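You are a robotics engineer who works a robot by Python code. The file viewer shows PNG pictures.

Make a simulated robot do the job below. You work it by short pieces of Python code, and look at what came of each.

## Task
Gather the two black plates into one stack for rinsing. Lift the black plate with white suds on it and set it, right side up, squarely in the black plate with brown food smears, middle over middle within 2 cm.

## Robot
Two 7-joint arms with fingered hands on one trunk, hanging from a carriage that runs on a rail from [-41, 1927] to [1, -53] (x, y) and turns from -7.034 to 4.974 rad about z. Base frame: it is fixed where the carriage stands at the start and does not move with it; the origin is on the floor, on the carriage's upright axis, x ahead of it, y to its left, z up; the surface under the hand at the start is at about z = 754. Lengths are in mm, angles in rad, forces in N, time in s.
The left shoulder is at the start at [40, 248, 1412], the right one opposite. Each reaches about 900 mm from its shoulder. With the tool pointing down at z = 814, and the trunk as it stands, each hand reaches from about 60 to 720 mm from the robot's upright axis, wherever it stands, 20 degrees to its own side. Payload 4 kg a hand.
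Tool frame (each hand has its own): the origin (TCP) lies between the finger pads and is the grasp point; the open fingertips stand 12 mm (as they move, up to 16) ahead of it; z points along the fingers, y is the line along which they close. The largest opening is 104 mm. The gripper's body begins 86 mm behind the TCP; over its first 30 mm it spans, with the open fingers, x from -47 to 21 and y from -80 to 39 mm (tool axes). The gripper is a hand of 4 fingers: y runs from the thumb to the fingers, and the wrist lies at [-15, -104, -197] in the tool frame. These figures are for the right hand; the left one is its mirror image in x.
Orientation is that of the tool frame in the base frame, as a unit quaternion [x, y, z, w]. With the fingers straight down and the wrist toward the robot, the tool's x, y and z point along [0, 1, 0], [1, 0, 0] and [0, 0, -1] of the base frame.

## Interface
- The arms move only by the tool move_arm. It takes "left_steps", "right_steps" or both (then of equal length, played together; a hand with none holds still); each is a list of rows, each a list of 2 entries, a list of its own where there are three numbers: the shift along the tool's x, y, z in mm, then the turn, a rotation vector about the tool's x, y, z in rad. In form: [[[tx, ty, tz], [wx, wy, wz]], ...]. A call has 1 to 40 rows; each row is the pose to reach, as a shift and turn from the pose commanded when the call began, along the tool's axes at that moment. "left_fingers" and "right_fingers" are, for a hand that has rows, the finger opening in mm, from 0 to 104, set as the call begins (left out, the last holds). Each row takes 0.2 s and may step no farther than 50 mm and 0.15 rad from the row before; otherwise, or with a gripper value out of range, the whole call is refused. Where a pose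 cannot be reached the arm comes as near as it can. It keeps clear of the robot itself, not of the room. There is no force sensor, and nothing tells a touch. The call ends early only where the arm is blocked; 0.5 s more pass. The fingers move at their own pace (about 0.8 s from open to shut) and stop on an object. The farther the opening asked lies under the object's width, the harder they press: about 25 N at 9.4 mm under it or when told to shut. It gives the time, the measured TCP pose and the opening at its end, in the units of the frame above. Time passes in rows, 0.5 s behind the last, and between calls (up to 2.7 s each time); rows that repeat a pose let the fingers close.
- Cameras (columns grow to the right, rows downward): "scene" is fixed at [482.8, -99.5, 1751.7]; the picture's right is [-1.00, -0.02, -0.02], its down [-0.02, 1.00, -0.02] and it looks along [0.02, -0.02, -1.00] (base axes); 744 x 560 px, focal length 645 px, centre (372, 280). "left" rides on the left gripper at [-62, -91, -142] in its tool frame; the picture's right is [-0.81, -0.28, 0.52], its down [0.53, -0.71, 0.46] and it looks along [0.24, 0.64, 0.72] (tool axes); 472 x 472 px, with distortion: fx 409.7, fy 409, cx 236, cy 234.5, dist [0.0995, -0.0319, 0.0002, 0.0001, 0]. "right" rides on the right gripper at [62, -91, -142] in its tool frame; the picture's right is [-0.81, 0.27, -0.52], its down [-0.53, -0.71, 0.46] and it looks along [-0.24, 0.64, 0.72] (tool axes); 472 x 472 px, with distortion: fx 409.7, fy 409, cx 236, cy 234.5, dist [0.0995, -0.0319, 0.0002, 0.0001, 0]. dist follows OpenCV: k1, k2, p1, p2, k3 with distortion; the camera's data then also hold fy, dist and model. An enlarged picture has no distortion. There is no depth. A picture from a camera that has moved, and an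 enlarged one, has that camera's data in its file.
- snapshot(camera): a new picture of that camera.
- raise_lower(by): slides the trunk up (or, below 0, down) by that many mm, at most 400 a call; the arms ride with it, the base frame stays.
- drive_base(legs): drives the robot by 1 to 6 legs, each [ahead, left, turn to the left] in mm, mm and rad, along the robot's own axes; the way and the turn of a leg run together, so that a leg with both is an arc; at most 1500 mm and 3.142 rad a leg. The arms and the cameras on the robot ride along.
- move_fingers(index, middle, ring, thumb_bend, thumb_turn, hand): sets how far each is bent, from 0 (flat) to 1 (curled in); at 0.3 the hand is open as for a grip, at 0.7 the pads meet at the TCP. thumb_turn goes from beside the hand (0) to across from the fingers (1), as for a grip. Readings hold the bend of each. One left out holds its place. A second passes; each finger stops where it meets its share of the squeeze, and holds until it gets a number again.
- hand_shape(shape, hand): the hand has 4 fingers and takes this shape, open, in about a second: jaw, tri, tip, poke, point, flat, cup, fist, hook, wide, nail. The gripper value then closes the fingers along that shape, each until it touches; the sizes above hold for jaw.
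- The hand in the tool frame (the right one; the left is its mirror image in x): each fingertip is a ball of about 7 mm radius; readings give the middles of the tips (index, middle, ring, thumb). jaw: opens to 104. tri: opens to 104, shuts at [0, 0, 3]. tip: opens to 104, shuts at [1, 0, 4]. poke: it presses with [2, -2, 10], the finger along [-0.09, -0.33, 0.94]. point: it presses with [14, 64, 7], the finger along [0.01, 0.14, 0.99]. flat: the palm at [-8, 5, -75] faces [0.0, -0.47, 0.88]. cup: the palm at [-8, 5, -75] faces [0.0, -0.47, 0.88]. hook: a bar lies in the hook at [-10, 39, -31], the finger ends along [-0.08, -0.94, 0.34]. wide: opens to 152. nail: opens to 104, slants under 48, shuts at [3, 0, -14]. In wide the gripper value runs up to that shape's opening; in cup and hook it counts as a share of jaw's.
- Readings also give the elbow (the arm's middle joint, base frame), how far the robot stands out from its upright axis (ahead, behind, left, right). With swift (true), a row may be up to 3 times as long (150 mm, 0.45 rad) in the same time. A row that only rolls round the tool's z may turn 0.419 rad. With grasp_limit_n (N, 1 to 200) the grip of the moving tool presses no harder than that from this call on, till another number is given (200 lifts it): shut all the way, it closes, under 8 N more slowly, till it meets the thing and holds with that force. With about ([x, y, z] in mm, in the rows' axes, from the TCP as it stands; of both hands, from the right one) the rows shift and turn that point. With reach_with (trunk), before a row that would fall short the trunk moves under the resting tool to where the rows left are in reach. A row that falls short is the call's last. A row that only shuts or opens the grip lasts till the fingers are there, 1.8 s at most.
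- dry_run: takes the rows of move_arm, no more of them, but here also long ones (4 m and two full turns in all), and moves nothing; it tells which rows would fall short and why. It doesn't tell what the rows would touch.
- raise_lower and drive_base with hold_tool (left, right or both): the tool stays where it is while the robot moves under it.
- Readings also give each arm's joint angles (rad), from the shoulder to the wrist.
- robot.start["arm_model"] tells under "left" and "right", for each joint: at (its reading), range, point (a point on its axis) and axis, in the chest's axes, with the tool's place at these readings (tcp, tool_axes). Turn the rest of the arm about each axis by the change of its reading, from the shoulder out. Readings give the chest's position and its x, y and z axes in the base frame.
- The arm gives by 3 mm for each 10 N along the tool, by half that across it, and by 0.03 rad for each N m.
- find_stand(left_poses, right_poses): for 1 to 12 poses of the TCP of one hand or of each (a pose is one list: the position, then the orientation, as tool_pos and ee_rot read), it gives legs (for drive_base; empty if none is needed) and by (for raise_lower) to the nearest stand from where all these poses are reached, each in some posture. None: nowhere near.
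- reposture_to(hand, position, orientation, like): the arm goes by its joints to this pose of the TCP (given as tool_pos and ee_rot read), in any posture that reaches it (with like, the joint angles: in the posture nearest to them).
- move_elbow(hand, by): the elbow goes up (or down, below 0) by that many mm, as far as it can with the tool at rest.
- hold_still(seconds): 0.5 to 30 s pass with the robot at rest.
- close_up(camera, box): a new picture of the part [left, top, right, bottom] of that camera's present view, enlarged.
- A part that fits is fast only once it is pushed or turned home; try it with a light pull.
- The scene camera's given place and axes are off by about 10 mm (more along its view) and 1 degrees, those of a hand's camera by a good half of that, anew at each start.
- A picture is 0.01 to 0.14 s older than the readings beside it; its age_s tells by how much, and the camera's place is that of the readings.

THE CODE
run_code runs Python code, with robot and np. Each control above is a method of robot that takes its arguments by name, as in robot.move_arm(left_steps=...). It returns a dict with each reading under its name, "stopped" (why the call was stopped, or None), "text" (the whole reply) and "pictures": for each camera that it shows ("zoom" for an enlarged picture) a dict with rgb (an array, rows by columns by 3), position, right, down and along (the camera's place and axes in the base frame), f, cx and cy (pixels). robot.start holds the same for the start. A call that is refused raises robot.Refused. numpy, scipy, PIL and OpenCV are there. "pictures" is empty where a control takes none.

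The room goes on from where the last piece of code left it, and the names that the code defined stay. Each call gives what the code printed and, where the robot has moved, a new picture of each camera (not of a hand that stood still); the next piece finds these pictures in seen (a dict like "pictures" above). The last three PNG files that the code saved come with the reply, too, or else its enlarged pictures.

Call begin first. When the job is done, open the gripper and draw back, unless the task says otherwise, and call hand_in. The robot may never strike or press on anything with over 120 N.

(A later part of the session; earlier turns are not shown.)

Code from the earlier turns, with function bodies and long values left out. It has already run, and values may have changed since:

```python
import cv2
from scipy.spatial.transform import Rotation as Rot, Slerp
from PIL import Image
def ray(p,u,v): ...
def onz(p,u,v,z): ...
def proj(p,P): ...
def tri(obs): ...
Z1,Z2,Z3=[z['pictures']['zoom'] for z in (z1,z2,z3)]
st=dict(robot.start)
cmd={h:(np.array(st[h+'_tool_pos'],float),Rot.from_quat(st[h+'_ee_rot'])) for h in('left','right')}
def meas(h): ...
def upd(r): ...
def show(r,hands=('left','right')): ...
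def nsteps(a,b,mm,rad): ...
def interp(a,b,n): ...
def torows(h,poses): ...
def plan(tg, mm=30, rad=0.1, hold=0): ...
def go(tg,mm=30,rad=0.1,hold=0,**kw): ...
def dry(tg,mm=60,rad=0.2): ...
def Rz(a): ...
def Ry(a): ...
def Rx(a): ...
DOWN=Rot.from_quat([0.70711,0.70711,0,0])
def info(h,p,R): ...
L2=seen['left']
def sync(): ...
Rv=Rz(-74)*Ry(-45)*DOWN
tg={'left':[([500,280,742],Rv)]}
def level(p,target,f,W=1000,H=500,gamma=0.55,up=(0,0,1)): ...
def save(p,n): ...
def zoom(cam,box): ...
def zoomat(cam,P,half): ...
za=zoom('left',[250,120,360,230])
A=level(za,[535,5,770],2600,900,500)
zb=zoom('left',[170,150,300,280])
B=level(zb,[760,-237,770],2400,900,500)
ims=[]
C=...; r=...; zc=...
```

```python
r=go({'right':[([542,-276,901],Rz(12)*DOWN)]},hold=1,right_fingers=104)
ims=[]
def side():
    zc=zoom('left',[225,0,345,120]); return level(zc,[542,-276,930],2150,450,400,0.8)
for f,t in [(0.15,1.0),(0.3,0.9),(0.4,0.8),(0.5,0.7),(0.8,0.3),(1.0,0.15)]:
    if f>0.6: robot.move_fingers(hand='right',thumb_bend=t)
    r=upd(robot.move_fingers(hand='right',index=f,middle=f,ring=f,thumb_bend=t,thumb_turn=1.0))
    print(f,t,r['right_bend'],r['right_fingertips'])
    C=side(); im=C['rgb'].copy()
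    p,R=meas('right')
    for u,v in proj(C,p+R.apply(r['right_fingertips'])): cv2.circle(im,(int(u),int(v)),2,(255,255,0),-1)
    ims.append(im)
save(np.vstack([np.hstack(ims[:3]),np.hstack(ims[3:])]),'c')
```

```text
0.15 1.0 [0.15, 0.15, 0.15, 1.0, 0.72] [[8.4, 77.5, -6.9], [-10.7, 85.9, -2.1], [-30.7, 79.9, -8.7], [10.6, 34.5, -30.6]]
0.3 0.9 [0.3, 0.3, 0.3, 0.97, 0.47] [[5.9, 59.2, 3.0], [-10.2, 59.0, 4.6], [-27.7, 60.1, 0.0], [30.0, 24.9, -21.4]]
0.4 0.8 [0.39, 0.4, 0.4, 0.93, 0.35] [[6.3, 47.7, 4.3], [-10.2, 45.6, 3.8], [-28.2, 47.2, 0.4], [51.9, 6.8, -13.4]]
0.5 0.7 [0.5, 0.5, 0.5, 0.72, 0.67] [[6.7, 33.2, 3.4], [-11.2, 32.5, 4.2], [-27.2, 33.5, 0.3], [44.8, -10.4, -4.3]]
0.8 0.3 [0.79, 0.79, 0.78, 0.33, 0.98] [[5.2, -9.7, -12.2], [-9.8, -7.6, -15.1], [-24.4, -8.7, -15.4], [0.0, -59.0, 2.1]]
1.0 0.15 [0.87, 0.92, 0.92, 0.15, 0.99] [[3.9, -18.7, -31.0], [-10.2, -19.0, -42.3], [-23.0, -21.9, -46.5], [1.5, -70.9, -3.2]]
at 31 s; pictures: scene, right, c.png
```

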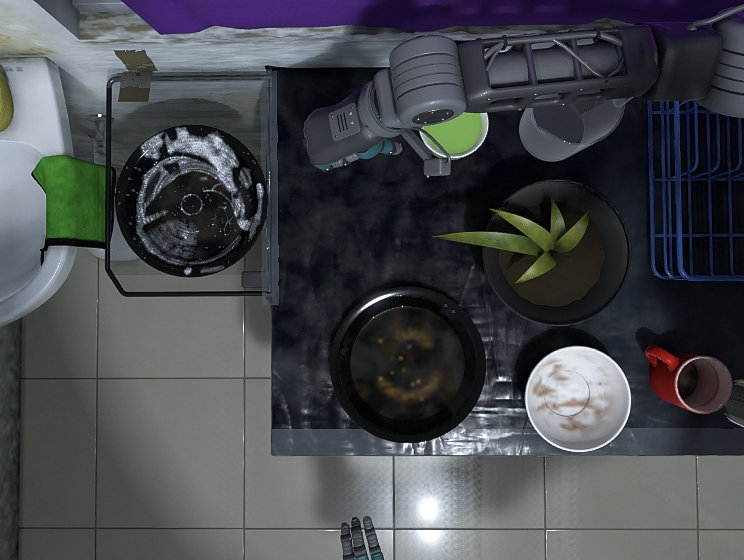

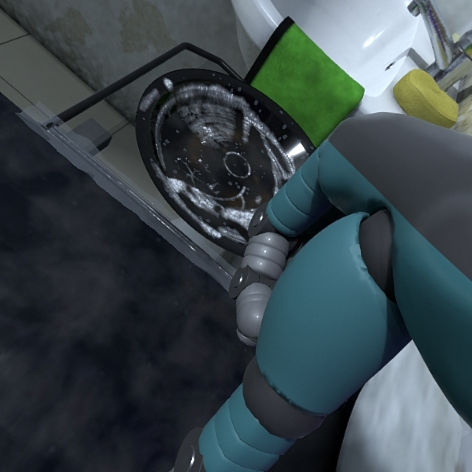

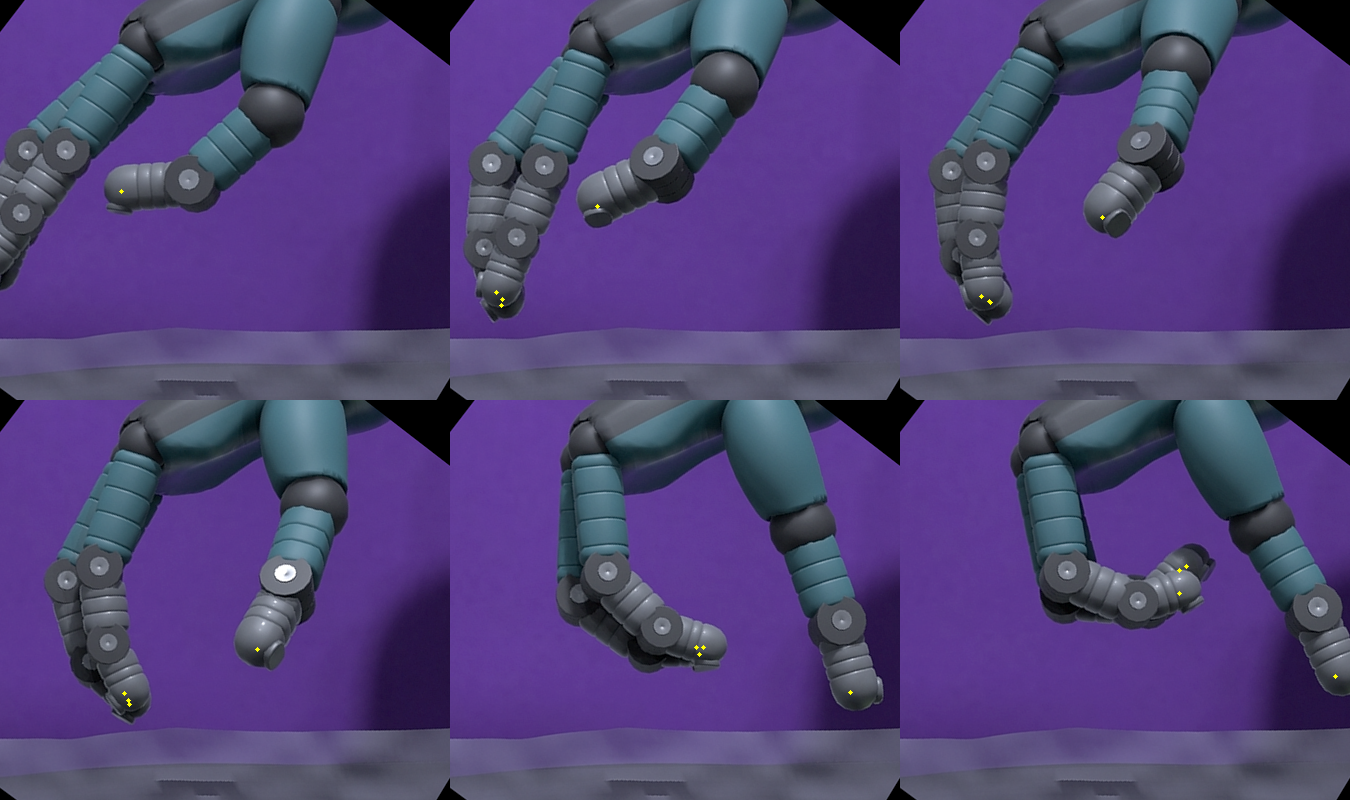

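```python
r=go({'right':[cmd['right']]},hold=4,right_fingers=104)
ims=[]
def shot(r):
    C=side(); im=C['rgb'].copy()
    p,R=meas('right')
    for u,v in proj(C,p+R.apply(r['right_fingertips'])): cv2.circle(im,(int(u),int(v)),2,(255,255,0),-1)
    ims.append(im)
for t in (0.7,0.75,0.8,0.85,0.9,1.0):
    r=upd(robot.move_fingers(hand='right',thumb_bend=t))
    print(t,r['right_bend'],r['right_fingertips']); shot(r)
r=upd(robot.hold_still(seconds=2));print(r['right_bend'],r['right_fingertips'])
save(np.vstack([np.hstack(ims[:3]),np.hstack(ims[3:])]),'c')
```

```text
0.7 [0.31, 0.3, 0.3, 0.69, 0.98] [[6.8, 58.2, 3.2], [-11.2, 59.1, 3.7], [-28.0, 59.1, -0.2], [5.4, -10.5, 4.1]]
0.75 [0.31, 0.3, 0.3, 0.77, 0.98] [[6.8, 58.2, 3.2], [-11.2, 59.1, 3.7], [-28.0, 59.1, -0.2], [7.0, 0.8, -0.1]]
0.8 [0.31, 0.3, 0.3, 0.81, 0.99] [[6.8, 58.2, 3.2], [-11.2, 59.1, 3.7], [-28.0, 59.1, -0.2], [8.7, 8.7, -5.6]]
0.85 [0.31, 0.3, 0.3, 0.97, 0.83] [[6.8, 58.2, 3.2], [-11.2, 59.1, 3.7], [-28.0, 59.1, -0.2], [4.3, 15.4, -8.8]]
0.9 [0.31, 0.3, 0.3, 1.0, 0.83] [[6.8, 58.2, 3.2], [-11.2, 59.1, 3.7], [-28.0, 59.1, -0.2], [4.6, 20.0, -12.2]]
1.0 [0.31, 0.3, 0.3, 1.0, 0.8] [[6.8, 58.2, 3.2], [-11.2, 59.1, 3.7], [-28.0, 59.1, -0.2], [6.3, 29.3, -18.6]]
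[0.31, 0.3, 0.3, 1.0, 0.8] [[6.8, 58.2, 3.2], [-11.2, 59.1, 3.7], [-28.0, 59.1, -0.2], [6.2, 28.5, -18.4]]
at 41 s; pictures: scene, right, c.png
```

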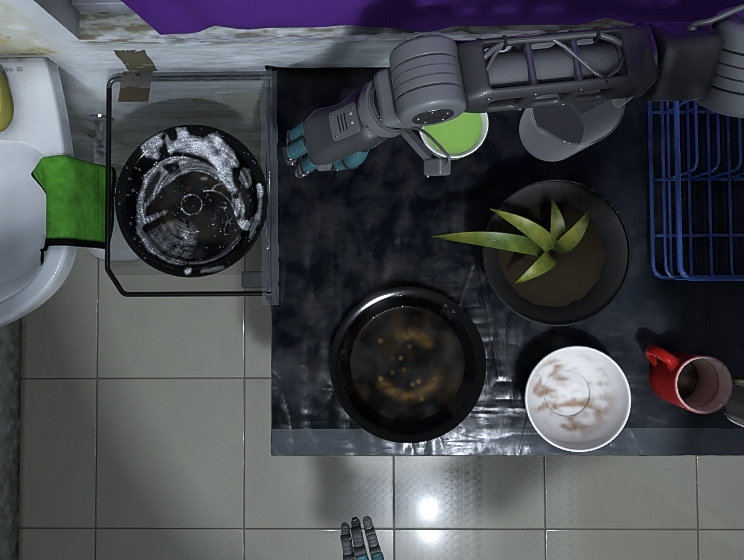

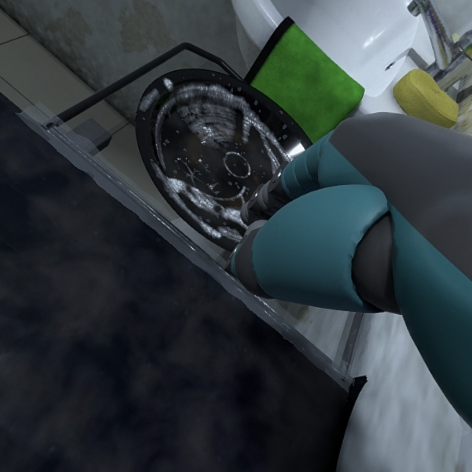

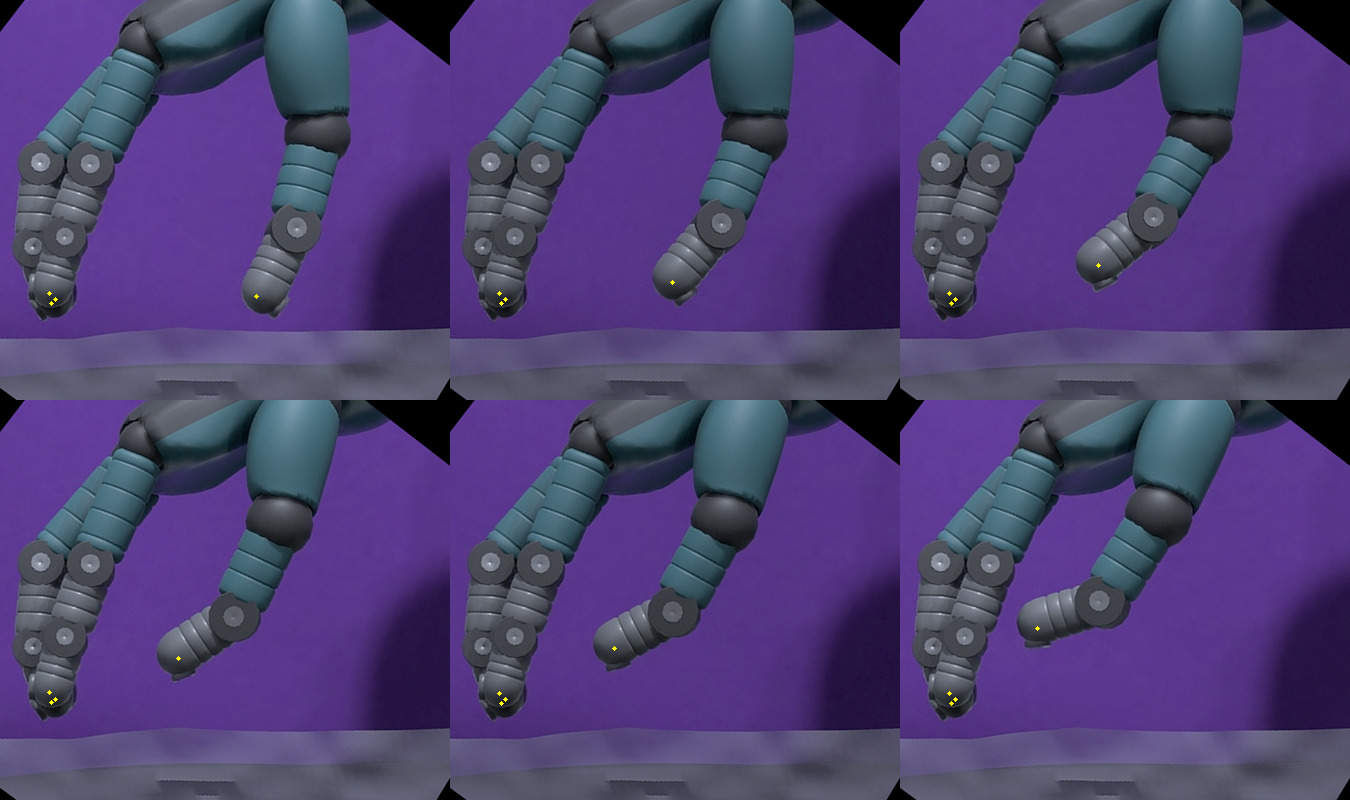

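```python
r=go({'right':[cmd['right']]},hold=4,right_fingers=104)
r=go({'right':[cmd['right']]},hold=4,right_fingers=45); print(r['right_bend'],r['right_fingertips'])
ims=[]
for f in (0.7,0.73,0.76,0.79):
    r=upd(robot.move_fingers(hand='right',index=f,middle=f))
    print(f,r['right_bend'],r['right_fingertips']); shot(r)
for t in (0.58,0.64):
    r=upd(robot.move_fingers(hand='right',thumb_bend=t))
    print('t',t,r['right_bend'],r['right_fingertips']); shot(r)
save(np.vstack([np.hstack(ims[:3]),np.hstack(ims[3:])]),'c')
def ony(p,u,v,y):
    o,d=ray(p,u,v); return o+d*(y-o[1])/d[1]
print('room corner',ony(L2,335,0,-470),ony(L2,428,148,-470))
```

```text
[0.53, 0.53, 0.52, 0.52, 1.0] [[5.5, 29.9, 3.8], [-10.9, 30.1, 3.5], [-27.8, 29.8, -0.6], [0.3, -29.8, 3.3]]
0.7 [0.69, 0.69, 0.52, 0.55, 1.0] [[5.8, 8.4, 4.4], [-10.2, 7.7, 4.1], [-27.8, 29.8, -0.6], [0.3, -29.8, 3.3]]
0.73 [0.73, 0.73, 0.52, 0.55, 1.0] [[5.3, -0.4, -1.8], [-11.3, 0.9, -1.2], [-27.8, 29.8, -0.6], [0.3, -29.8, 3.3]]
0.76 [0.76, 0.76, 0.52, 0.55, 1.0] [[4.7, -6.7, -6.0], [-10.2, -4.8, -6.8], [-27.8, 29.8, -0.6], [0.3, -29.8, 3.3]]
0.79 [0.79, 0.79, 0.52, 0.55, 1.0] [[4.1, -11.0, -12.3], [-8.1, -8.6, -13.3], [-27.8, 29.8, -0.6], [0.3, -29.8, 3.3]]
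t 0.58 [0.79, 0.79, 0.52, 0.55, 1.0] [[4.1, -11.0, -12.3], [-8.1, -8.6, -13.3], [-27.8, 29.8, -0.6], [1.0, -24.6, 3.1]]
t 0.64 [0.79, 0.79, 0.52, 0.62, 1.0] [[4.6, -10.2, -10.7], [-8.1, -8.6, -13.3], [-27.8, 29.8, -0.6], [1.9, -17.6, 2.6]]
room corner [-542.522 -470.    1346.04 ] [-544.757 -470.     868.306]
at 50 s; pictures: scene, right, c.png
```

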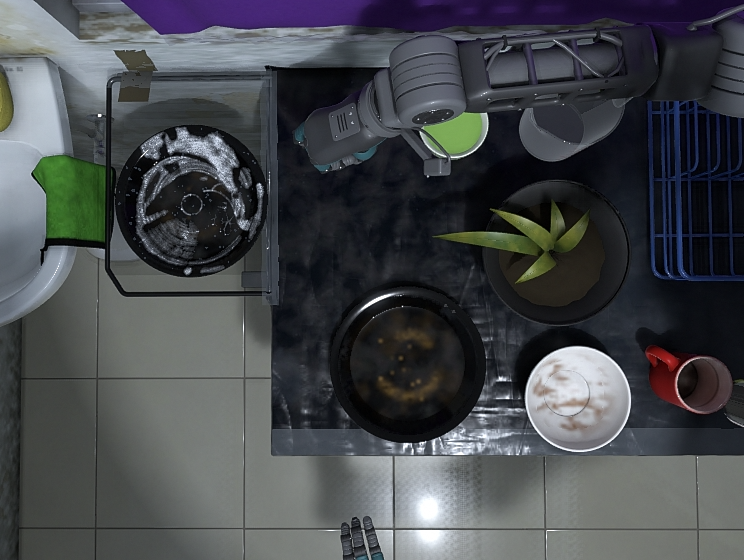

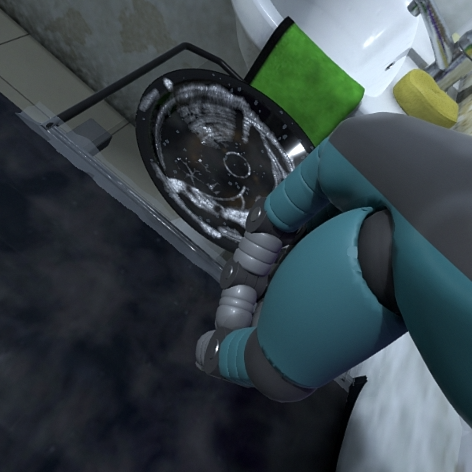

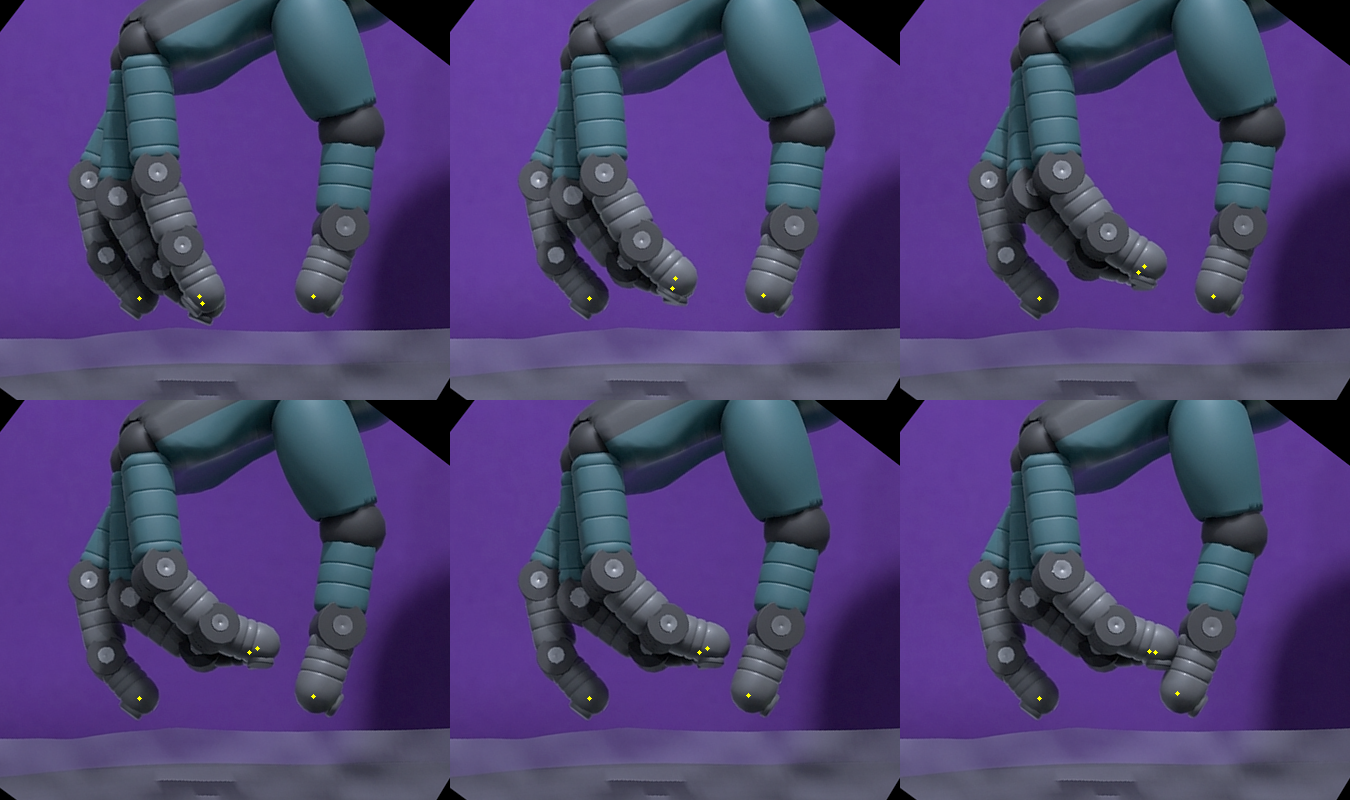

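```python
r=go({'right':[cmd['right']]},hold=4,right_fingers=104)
tg={'left':[([510,270,900],Rz(-72)*Ry(-45)*DOWN),([600,180,940],Rz(-65)*Ry(-48)*DOWN)],
    'right':[([540,-240,1000],Rz(20)*DOWN),([520,-170,1060],Rz(35)*DOWN)]}
r=dry(tg)
if 'short' not in r['text']:
    r=go(tg); show(r); print(r['stands out'])
```

```text
every row is in reach
left fingertips at the last pose, as now bent (base frame): [[612.0, 141.0, 979.0], [628.0, 147.0, 979.0], [642.0, 156.0, 983.0], [584.0, 215.0, 893.0]]
right fingertips at the last pose, as now bent (base frame): [[564.0, -132.0, 1056.0], [575.0, -145.0, 1055.0], [585.0, -159.0, 1059.0], [472.0, -204.0, 1058.0]]
t 58.9 stopped None base [-1.1, 98.5, 0.001] chest [-2.4, 100.7, 1312.6]
left [600.0, 182.7, 939.3] [0.893, 0.198, 0.085, 0.396] w 103.7 bend [0.3, 0.3, 0.3, 0.3, 0.97] 
   q [0.412, 0.419, -0.478, 1.271, 2.054, -0.848, -1.583] elbow [183.8, 466.7, 1047.1] 
   tips [[-6.4, 57.4, 3.1], [11.4, 59.5, 4.1], [28.8, 59.9, -0.6], [0.0, -58.7, 2.3]]
right [519.3, -169.2, 1060.0] [0.462, 0.887, 0.0, 0.001] w 97.1 bend [0.3, 0.3, 0.3, 0.35, 0.97] 
   q [0.358, 0.74, -0.168, 1.998, 0.99, -1.459, -0.119] elbow [154.0, -361.4, 1094.5] 
   tips [[5.9, 57.8, 3.6], [-10.9, 59.4, 4.2], [-28.2, 58.7, -0.8], [-0.5, -59.0, 1.7]]
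[653.0, 94.0, 444.0, 544.0]
at 59 s; pictures: scene, right, left
```

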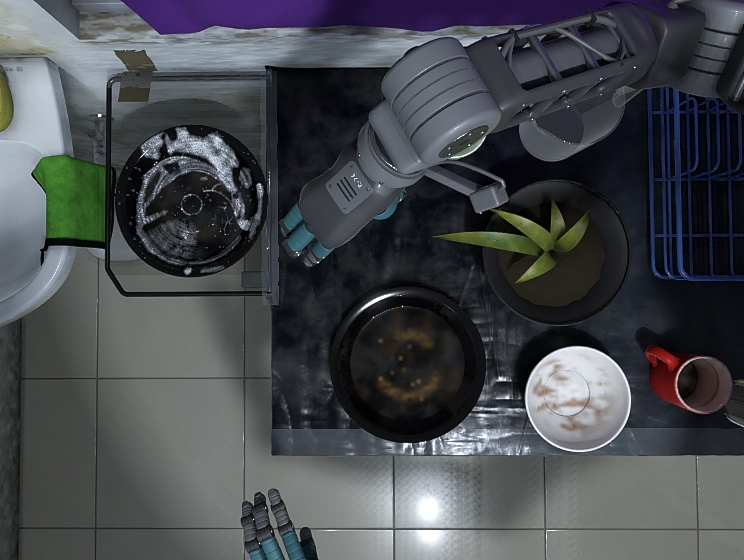

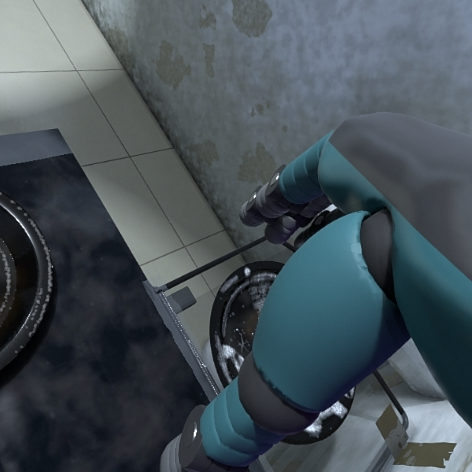

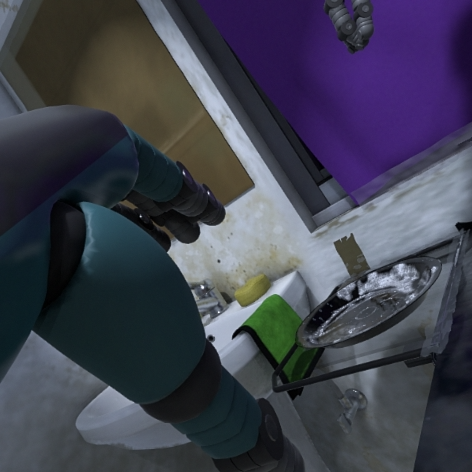

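```python
L5=seen['left'];R5=seen['right']
zl5=zoom('left',[270,220,472,422])
r=go({'right':[([470,-70,1060],Rz(25)*DOWN)]}); show(r,['right'])
r=upd(robot.move_elbow(hand='right',by=-25)); print(r['right_elbow'],r['stands out'])
for i in range(3):
    if st['right_elbow'][1]<-375: break
    r=upd(robot.drive_base(legs=[[0,0,-0.2]],hold_tool='both')); print(r['stopped'],r['robot x, y, heading'],r['right_elbow'],r['right_tool_pos'],r['left_tool_pos'],r['left_elbow'])
sync(); show(r)
```

```text
t 62.4 stopped None base [-1.1, 98.5, 0.001] chest [-2.2, 100.4, 1312.6]
right [468.5, -71.4, 1060.1] [0.536, 0.844, 0.0, 0.003] w 97.1 bend [0.3, 0.3, 0.3, 0.35, 0.97] 
   q [0.349, 0.625, -0.361, 2.257, 0.667, -1.578, 0.302] elbow [162.2, -327.1, 1070.6] 
   tips [[5.9, 57.8, 3.6], [-10.9, 59.4, 4.2], [-28.2, 58.7, -0.8], [-0.5, -59.0, 1.7]]
[150.1, -297.4, 1044.8] [654.0, 94.0, 445.0, 473.0]
None [-0.4, 101.2, -0.205] [135.0, -281.7, 1052.8] [467.7, -73.1, 1060.4] [600.9, 181.0, 940.1] [194.6, 493.0, 1046.9]
None [-4.2, 98.6, -0.401] [117.0, -264.9, 1065.6] [467.2, -73.0, 1060.6] [602.5, 180.5, 940.2] [197.9, 505.7, 1057.2]
None [-4.4, 98.2, -0.595] [96.3, -235.4, 1084.1] [469.0, -69.6, 1059.6] [603.5, 183.4, 940.2] [199.4, 498.9, 1068.7]
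t 70.6 stopped None base [-4.4, 98.2, -0.595] chest [-2.0, 100.9, 1310.7]
left [603.5, 183.4, 940.2] [0.893, 0.201, 0.087, 0.394] w 103.7 bend [0.3, 0.3, 0.3, 0.3, 0.97] 
   q [-0.504, 0.609, 0.37, 1.738, 2.302, -0.73, -1.684] elbow [199.4, 498.9, 1068.7] 
   tips [[-6.4, 57.4, 3.1], [11.4, 59.5, 4.1], [28.8, 59.9, -0.6], [0.0, -58.7, 2.3]]
right [469.0, -69.6, 1059.6] [0.536, 0.844, -0.004, 0.001] w 97.1 bend [0.3, 0.3, 0.3, 0.35, 0.97] 
   q [0.723, -0.009, -0.796, 1.7, 0.604, -1.525, -0.014] elbow [96.3, -235.4, 1084.1] 
   tips [[5.9, 57.8, 3.6], [-10.9, 59.4, 4.2], [-28.2, 58.7, -0.8], [-0.5, -59.0, 1.7]]
at 71 s; pictures: scene, right, 082_zoom.png
```

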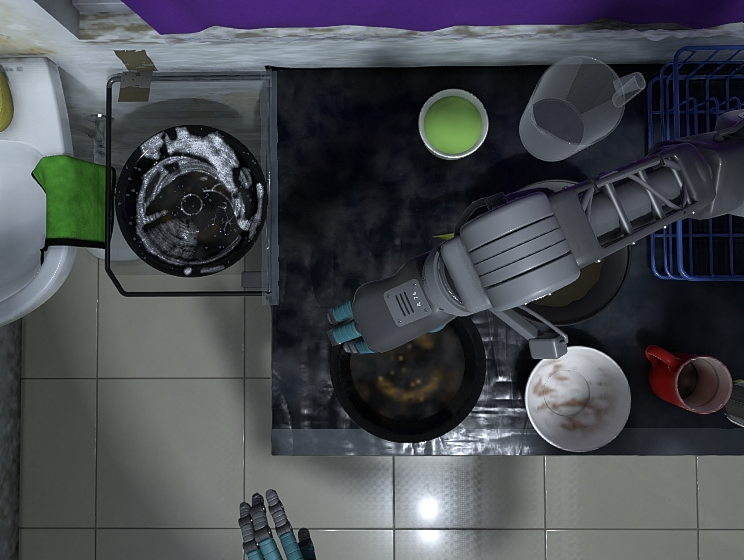

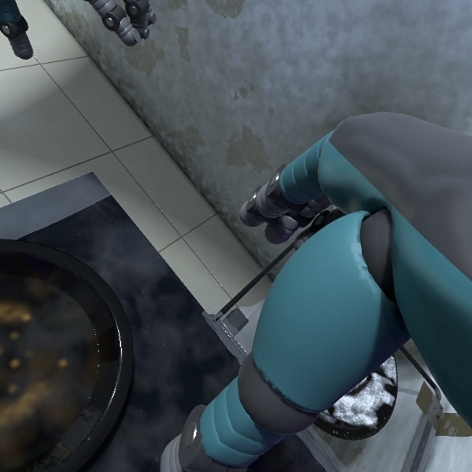

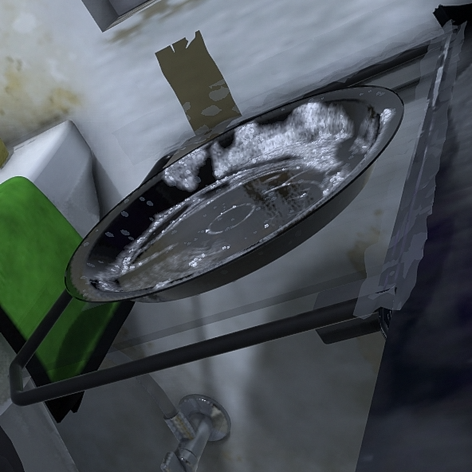

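```python
r=go({'right':[([470,-230,1010],Rz(5)*Ry(-10)*DOWN)]}); print(r['right_elbow'])
h=st['robot x, y, heading'][2]
r=upd(robot.drive_base(legs=[[-65*np.sin(h),-65*np.cos(h),0]],hold_tool='both')); print(r['stopped'],r['robot x, y, heading'],r['right_elbow'])
r=upd(robot.drive_base(legs=[[0,0,-0.25]],hold_tool='both')); print(r['stopped'],r['robot x, y, heading'],r['right_elbow'])
r=upd(robot.raise_lower(by=-45,hold_tool='both'))
sync(); show(r)
from scipy.optimize import least_squares
def circ(c,Rr,n=360,tilt=(0,0)):
    a=np.linspace(0,2*np.pi,n,endpoint=False);P=np.stack([Rr*np.cos(a),Rr*np.sin(a),0*a],1)
    return Rot.from_rotvec([tilt[0],tilt[1],0]).apply(P)+np.array(c)
def fitrim(obs,x0,fixR=None,fixz=None):
    def un(x): return x[0],x[1],(fixz if fixz is not None else x[2]),(fixR if fixR is not None else x[3])
    def f(x):
        cx,cy,cz,Rr=un(x);e=[]
        for p,pts in obs:
            uv=proj(p,circ([cx,cy,cz],Rr,2000));sc=np.linalg.norm(np.array([cx,cy,cz])-p['position'])/p['f']
            for q in pts: e.append(np.min(np.linalg.norm(uv-q,axis=1))*sc)
        return np.array(e)
    s=least_squares(f,x0,diff_step=1e-4);return np.array(un(s.x)),np.sqrt(np.mean(s.fun**2))
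o5=(zl5,[(66,282),(404,102),(370,86),(100,302),(300,97),(150,178),(300,216),(380,148)])
oZ1=(Z1,[(203,321),(508,321),(355,169),(355,474)])
oZ3=(Z3,[(262,238),(150,325),(50,72),(0,275),(200,125)])
print(fitrim([o5],[781,-237,778,117],fixR=116.8))
print(fitrim([oZ1],[781,-237,778,117],fixz=778))
print(fitrim([o5,oZ1,oZ3],[781,-237,778,117]))
```

```text
[4.3, -325.4, 1080.0]
None [0.2, 35.3, -0.602] [21.9, -361.3, 1064.4]
None [3.6, 35.3, -0.855] [3.7, -315.9, 1078.7]
t 81.4 stopped None base [3.6, 35.3, -0.855] chest [0.0, 36.3, 1269.4]
left [603.0, 182.7, 939.3] [0.893, 0.197, 0.087, 0.395] w 103.7 bend [0.3, 0.3, 0.3, 0.3, 0.97] 
   q [-0.894, 0.396, 0.887, 1.808, 2.449, -0.937, -1.703] elbow [182.1, 429.5, 1069.4] 
   tips [[-6.4, 57.4, 3.1], [11.4, 59.5, 4.1], [28.8, 59.9, -0.6], [0.0, -58.7, 2.3]]
right [470.3, -230.4, 1008.9] [0.675, 0.733, 0.062, 0.063] w 97.1 bend [0.3, 0.3, 0.3, 0.35, 0.97] 
   q [0.777, 0.007, -0.937, 1.621, 0.539, -1.225, 0.173] elbow [12.8, -321.3, 1049.6] 
   tips [[5.9, 57.8, 3.6], [-10.9, 59.4, 4.2], [-28.2, 58.7, -0.8], [-0.5, -59.0, 1.7]]
(array([ 776.214, -233.324,  778.947,  116.8  ]), np.float64(1.1326779678734766))
(array([ 780.095, -236.879,  778.   ,  116.637]), np.float64(0.20717123604865595))
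(array([ 778.882, -235.74 ,  778.084,  116.934]), np.float64(1.370110679620269))
at 82 s; pictures: scene, right
```

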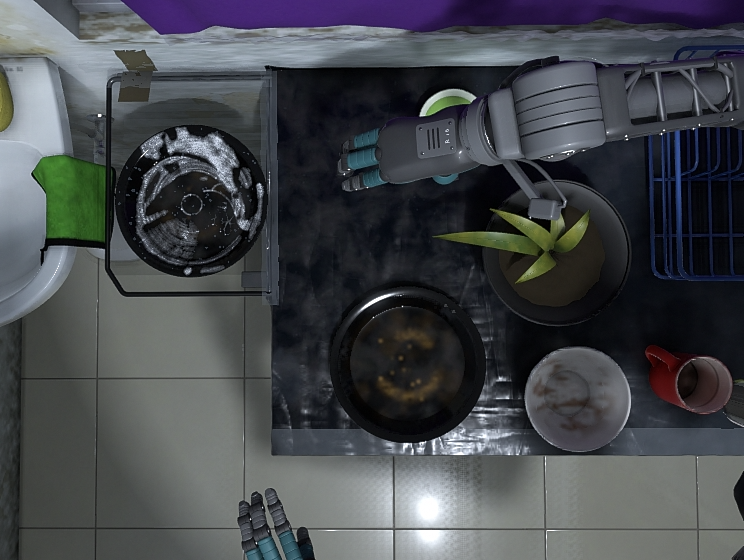

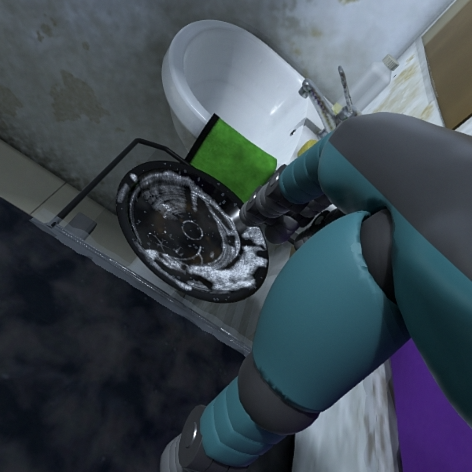

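```python
PC=np.array([779.,-236.]);PHI=115.
def gpose(rad,z,phi=None,p=40,c=None,tip=None):
    phi=PHI if phi is None else phi; c=PC if c is None else c
    R=Rz(phi-180)*Ry(-(90-p))*DOWN
    ball=np.array([c[0]+rad*np.cos(np.radians(phi)),c[1]+rad*np.sin(np.radians(phi)),z])
    return (ball-R.apply(TH if tip is None else tip),R)
def tipsw(h='left'):
    p,R=meas(h); return p+R.apply(st[h+'_fingertips'])
def rel(c=None):
    c=PC if c is None else c
    T=tipsw();print(' tips s,z:',[(round(117-float(np.linalg.norm(t[:2]-c)),1),round(float(t[2]-754),1)) for t in T],st['left_fingertips'],st['left_bend'])
r=go({'left':[cmd['left']]},hold=4,left_fingers=50)
r=upd(robot.move_fingers(hand='left',index=0.78,middle=0.78)); print(r['left_fingertips'])
TH=np.array(r['left_fingertips'][3])
Rr_=Rz(12)*Ry(-25)*DOWN; info('right',[540,-280,890],Rr_)
info('left',*gpose(105,763.5))
tg={'left':[gpose(160,850),gpose(150,790)],'right':[([520,-270,950],Rz(10)*Ry(-20)*DOWN),([540,-280,890],Rr_)]}
dry({'left':[gpose(160,850),gpose(150,790),gpose(100,762),gpose(100,840)]})
r=dry(tg)
if 'short' not in r['text']:
    r=go(tg,hold=1); show(r); rel()
```

```text
[[-4.4, -7.7, -9.1], [10.3, -6.4, -11.3], [27.3, 32.7, 0.3], [0.5, -32.6, 2.3]]
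cam [ 387.737 -248.979  980.237] look [ 0.915 -0.051 -0.382] right [ 0.193 -0.787  0.585] wrist [ 369.486 -331.579 1024.59 ]
cam [615.4   -33.046 811.517] look [ 0.624 -0.771  0.027] right [-0.642 -0.54  -0.549] wrist [663.848  45.254 836.912]
every row is in reach
left fingertips at the last pose, as now bent (base frame): [[734.0, -154.0, 866.0], [748.0, -147.0, 869.0], [777.0, -171.0, 893.0], [736.0, -146.0, 840.0]]
every row is in reach
left fingertips at the last pose, as now bent (base frame): [[713.0, -108.0, 816.0], [726.0, -101.0, 820.0], [756.0, -126.0, 843.0], [715.0, -101.0, 790.0]]
right fingertips at the last pose, as now bent (base frame): [[590.0, -263.0, 912.0], [594.0, -279.0, 912.0], [596.0, -296.0, 915.0], [486.0, -291.0, 865.0]]
t 90.9 stopped None base [3.6, 35.3, -0.855] chest [-0.1, 37.3, 1267.7]
left [722.3, -118.2, 816.5] [0.885, 0.197, 0.09, 0.413] w 12.5 bend [0.78, 0.78, 0.51, 0.55, 1.0] 
   q [0.035, 0.398, 0.258, 1.18, 2.159, -0.681, -1.869] elbow [340.3, 228.9, 973.5] 
   tips [[-5.2, -8.8, -8.8], [10.0, -6.6, -11.7], [27.3, 32.7, 0.3], [0.5, -32.6, 2.3]]
right [539.9, -278.4, 890.3] [0.615, 0.759, 0.167, 0.135] w 97.1 bend [0.3, 0.3, 0.3, 0.35, 0.97] 
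   q [0.747, -0.021, -0.972, 1.107, 0.953, -0.555, -0.419] elbow [17.1, -311.8, 1041.8] 
   tips [[5.9, 57.8, 3.6], [-10.9, 59.4, 4.2], [-28.2, 58.7, -0.8], [-0.5, -59.0, 1.7]]
 tips s,z: [(-26.3, 61.4), (-27.2, 64.9), (4.5, 87.3), (-32.9, 36.1)] [[-5.2, -8.8, -8.8], [10.0, -6.6, -11.7], [27.3, 32.7, 0.3], [0.5, -32.6, 2.3]] [0.78, 0.78, 0.51, 0.55, 1.0]
at 91 s; pictures: scene, right, left
```

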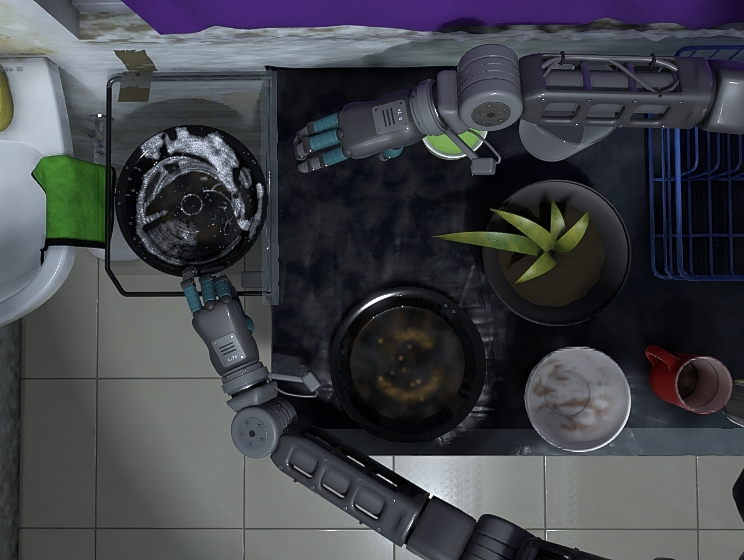

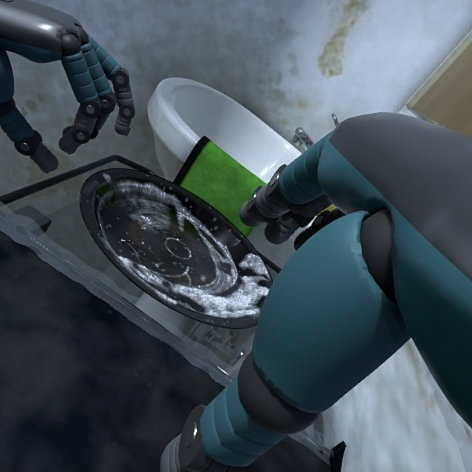

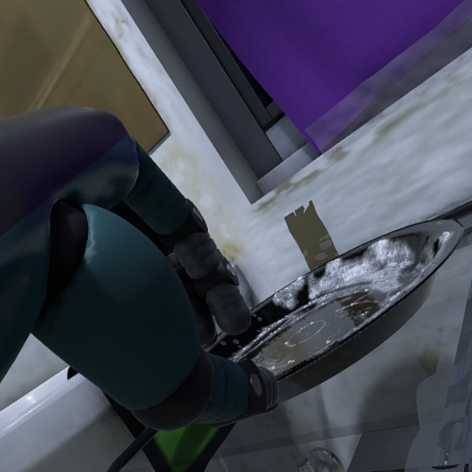

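```python
def over(p,pts=None,rims=(),col=(255,255,0)):
    im=p['rgb'].copy()
    for rim in rims:
        for u,v in proj(p,rim):
            if abs(u)<3000 and abs(v)<3000: cv2.circle(im,(int(round(u)),int(round(v))),1,(255,0,0),-1)
    if pts is not None:
        for u,v in proj(p,pts): cv2.circle(im,(int(round(u)),int(round(v))),2,col,-1)
    return im
def look(rims=None,half=55,fr=2600):
    T=tipsw();c=T[3]+[0,0,12]
    rims=[circ([*PC,778],117,120)] if rims is None else rims
    zr=zoomat('right',c,half);A=level(zr,c,fr,640,520,0.6)
    zl=zoomat('left',c,100);B=level(zl,c,1300,640,520,0.6)
    save(np.hstack([over(A,T,rims),over(B,T,rims)]),'look');return A,B
r=go({'left':[gpose(130,770)]},mm=8,hold=1); rel(); A,B=look()
```

```text
tips s,z: [(-4.8, 42.7), (-5.7, 46.2), (25.3, 68.6), (-11.5, 17.4)] [[-5.2, -8.8, -8.8], [10.0, -6.6, -11.7], [27.3, 32.7, 0.3], [0.5, -32.6, 2.3]] [0.78, 0.78, 0.51, 0.55, 1.0]
at 95 s; pictures: scene, left, look.png
```

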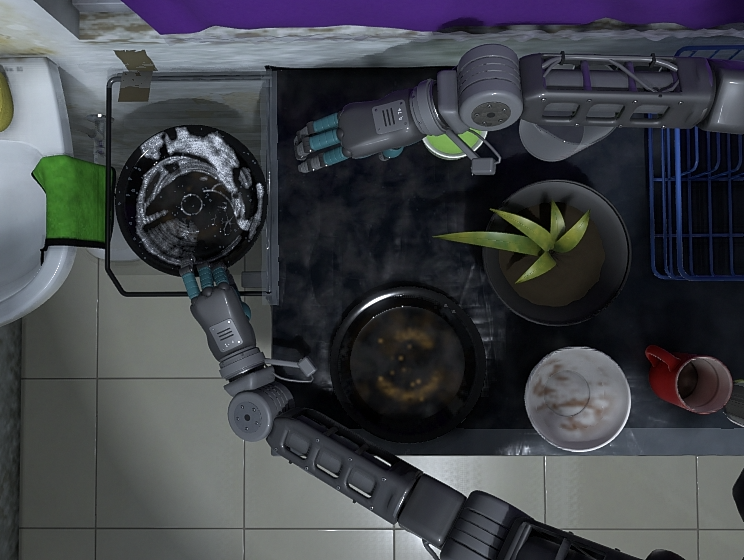

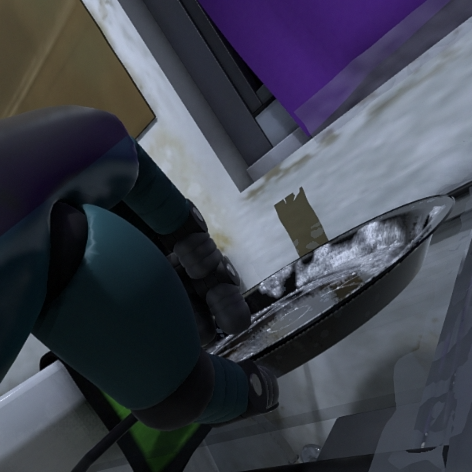

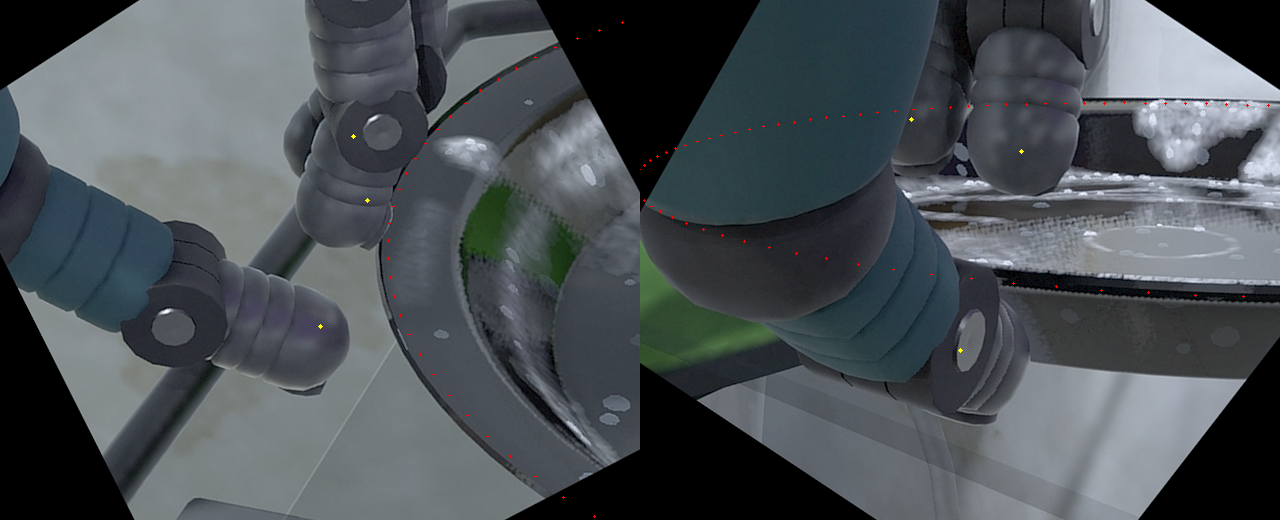

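```python
r=go({'left':[gpose(124,766),gpose(116,764.5)]},mm=4,hold=1); rel(); A,B=look()
```

```text
tips s,z: [(8.3, 34.5), (7.3, 38.0), (37.6, 60.2), (1.6, 9.1)] [[-5.2, -8.8, -8.8], [10.0, -6.6, -11.7], [27.3, 32.7, 0.3], [0.5, -32.6, 2.3]] [0.78, 0.78, 0.51, 0.55, 1.0]
at 99 s; pictures: scene, left, look.png
```

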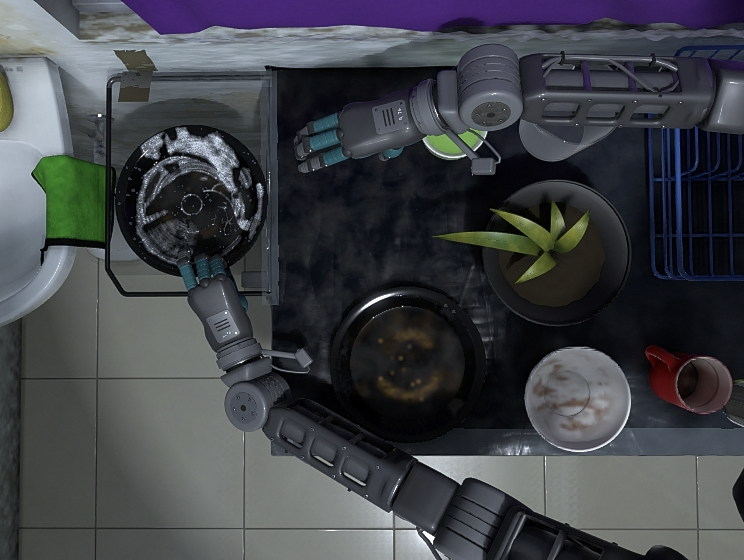

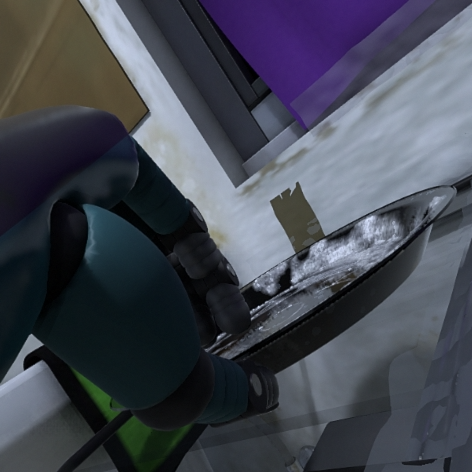

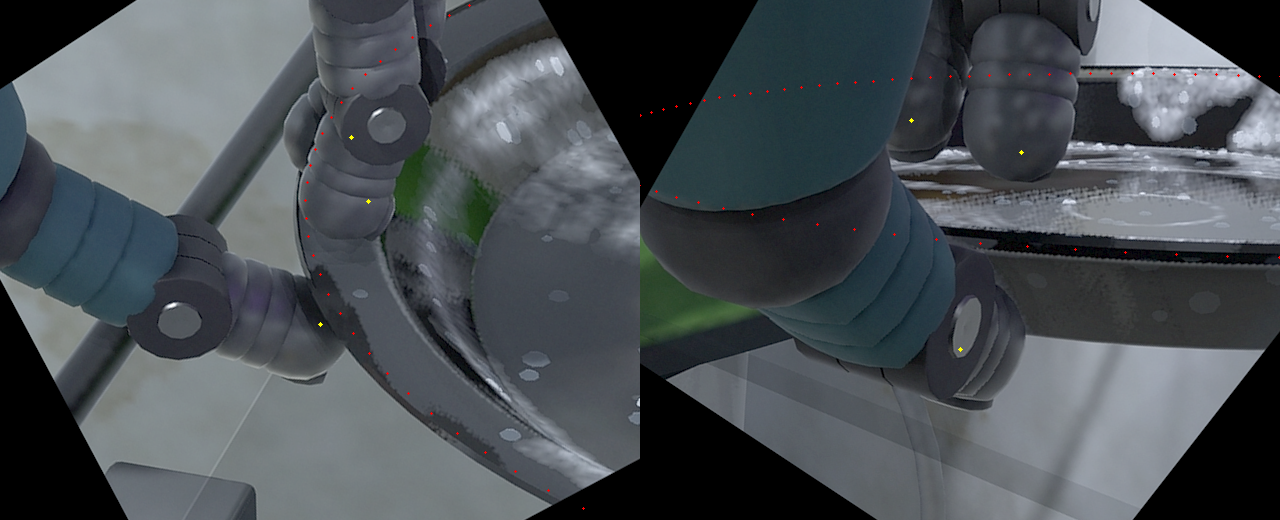

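```python
Sref=zoom('scene',[80,100,300,300])
r=go({'left':[gpose(106,764)]},mm=3,hold=1); rel(); A,B=look()
S2=zoom('scene',[80,100,300,300])
def shift(a,b,box):
    g=lambda p:cv2.cvtColor(p['rgb'],cv2.COLOR_RGB2GRAY)[box[1]:box[3],box[0]:box[2]].astype(np.float32)
    return cv2.phaseCorrelate(g(a),g(b))
print(shift(Sref,S2,[250,120,480,360]))
```

```text
tips s,z: [(16.9, 36.1), (15.9, 39.6), (45.6, 61.8), (10.3, 10.7)] [[-5.2, -8.8, -8.8], [10.0, -6.6, -11.7], [27.3, 32.7, 0.3], [0.5, -32.6, 2.3]] [0.78, 0.78, 0.51, 0.55, 1.0]
((-0.0019299641417944713, -0.002998220460426637), 0.9964432059890694)
at 104 s; pictures: scene, left, look.png
```

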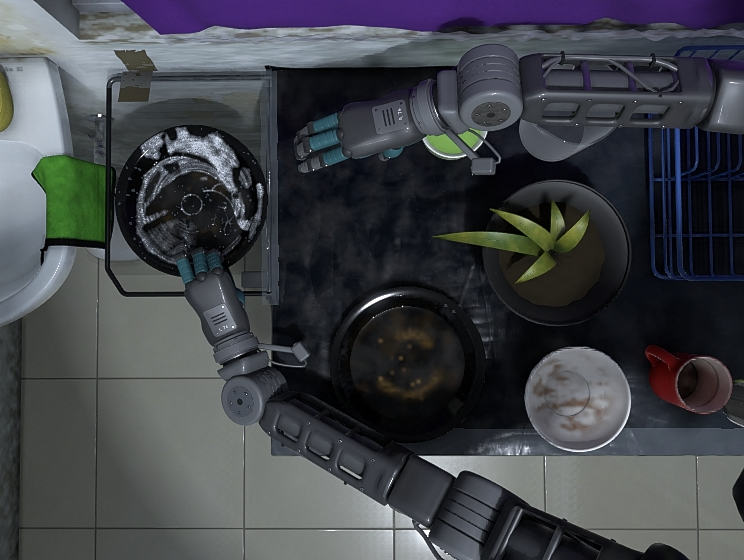

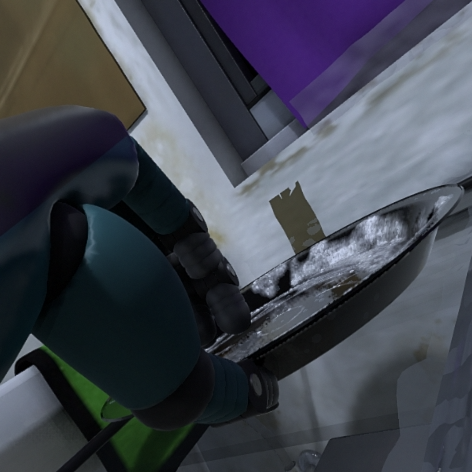

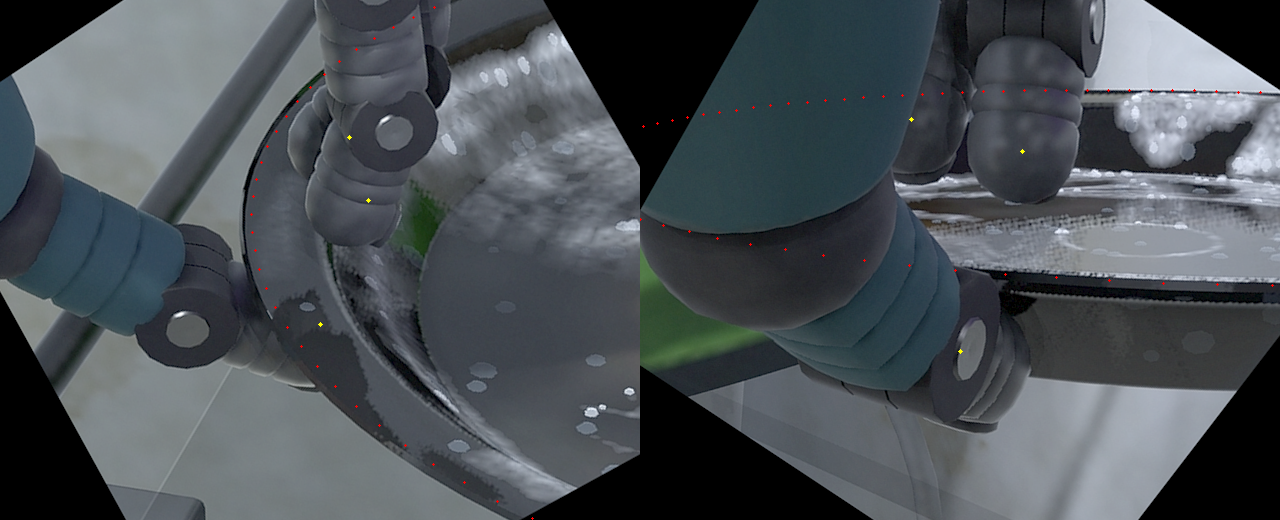

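```python
r=upd(robot.move_fingers(hand='left',thumb_bend=0.555)); rel()
p,R=cmd['left']
r=go({'left':[(p+R.apply([0,-3,0]),R)]},mm=2); rel()
r=upd(robot.move_fingers(hand='left',thumb_bend=0.60)); rel()
A,B=look()
S2=zoom('scene',[80,100,300,300]);print(shift(Sref,S2,[250,120,480,360]))
```

```text
tips s,z: [(16.5, 37.0), (15.5, 40.5), (45.2, 62.8), (11.2, 10.1)] [[-5.2, -8.8, -8.8], [10.0, -6.6, -11.7], [27.3, 32.7, 0.3], [0.3, -32.9, 4.3]] [0.78, 0.78, 0.51, 0.55, 1.0]
 tips s,z: [(16.3, 33.3), (15.4, 36.7), (45.4, 59.0), (14.2, 11.6)] [[-5.2, -8.8, -8.8], [10.0, -6.6, -11.7], [27.3, 32.7, 0.3], [-1.0, -26.8, 3.4]] [0.78, 0.78, 0.51, 0.57, 1.0]
 tips s,z: [(16.1, 33.0), (14.0, 35.7), (45.2, 58.7), (16.4, 12.9)] [[-5.2, -8.8, -8.8], [10.1, -7.9, -12.1], [27.3, 32.7, 0.3], [0.2, -24.1, 4.2]] [0.78, 0.78, 0.51, 0.58, 1.0]
((-5.617001878608576, -14.587814599968965), 0.7030271498362223)
at 111 s; pictures: scene, left, look.png
```

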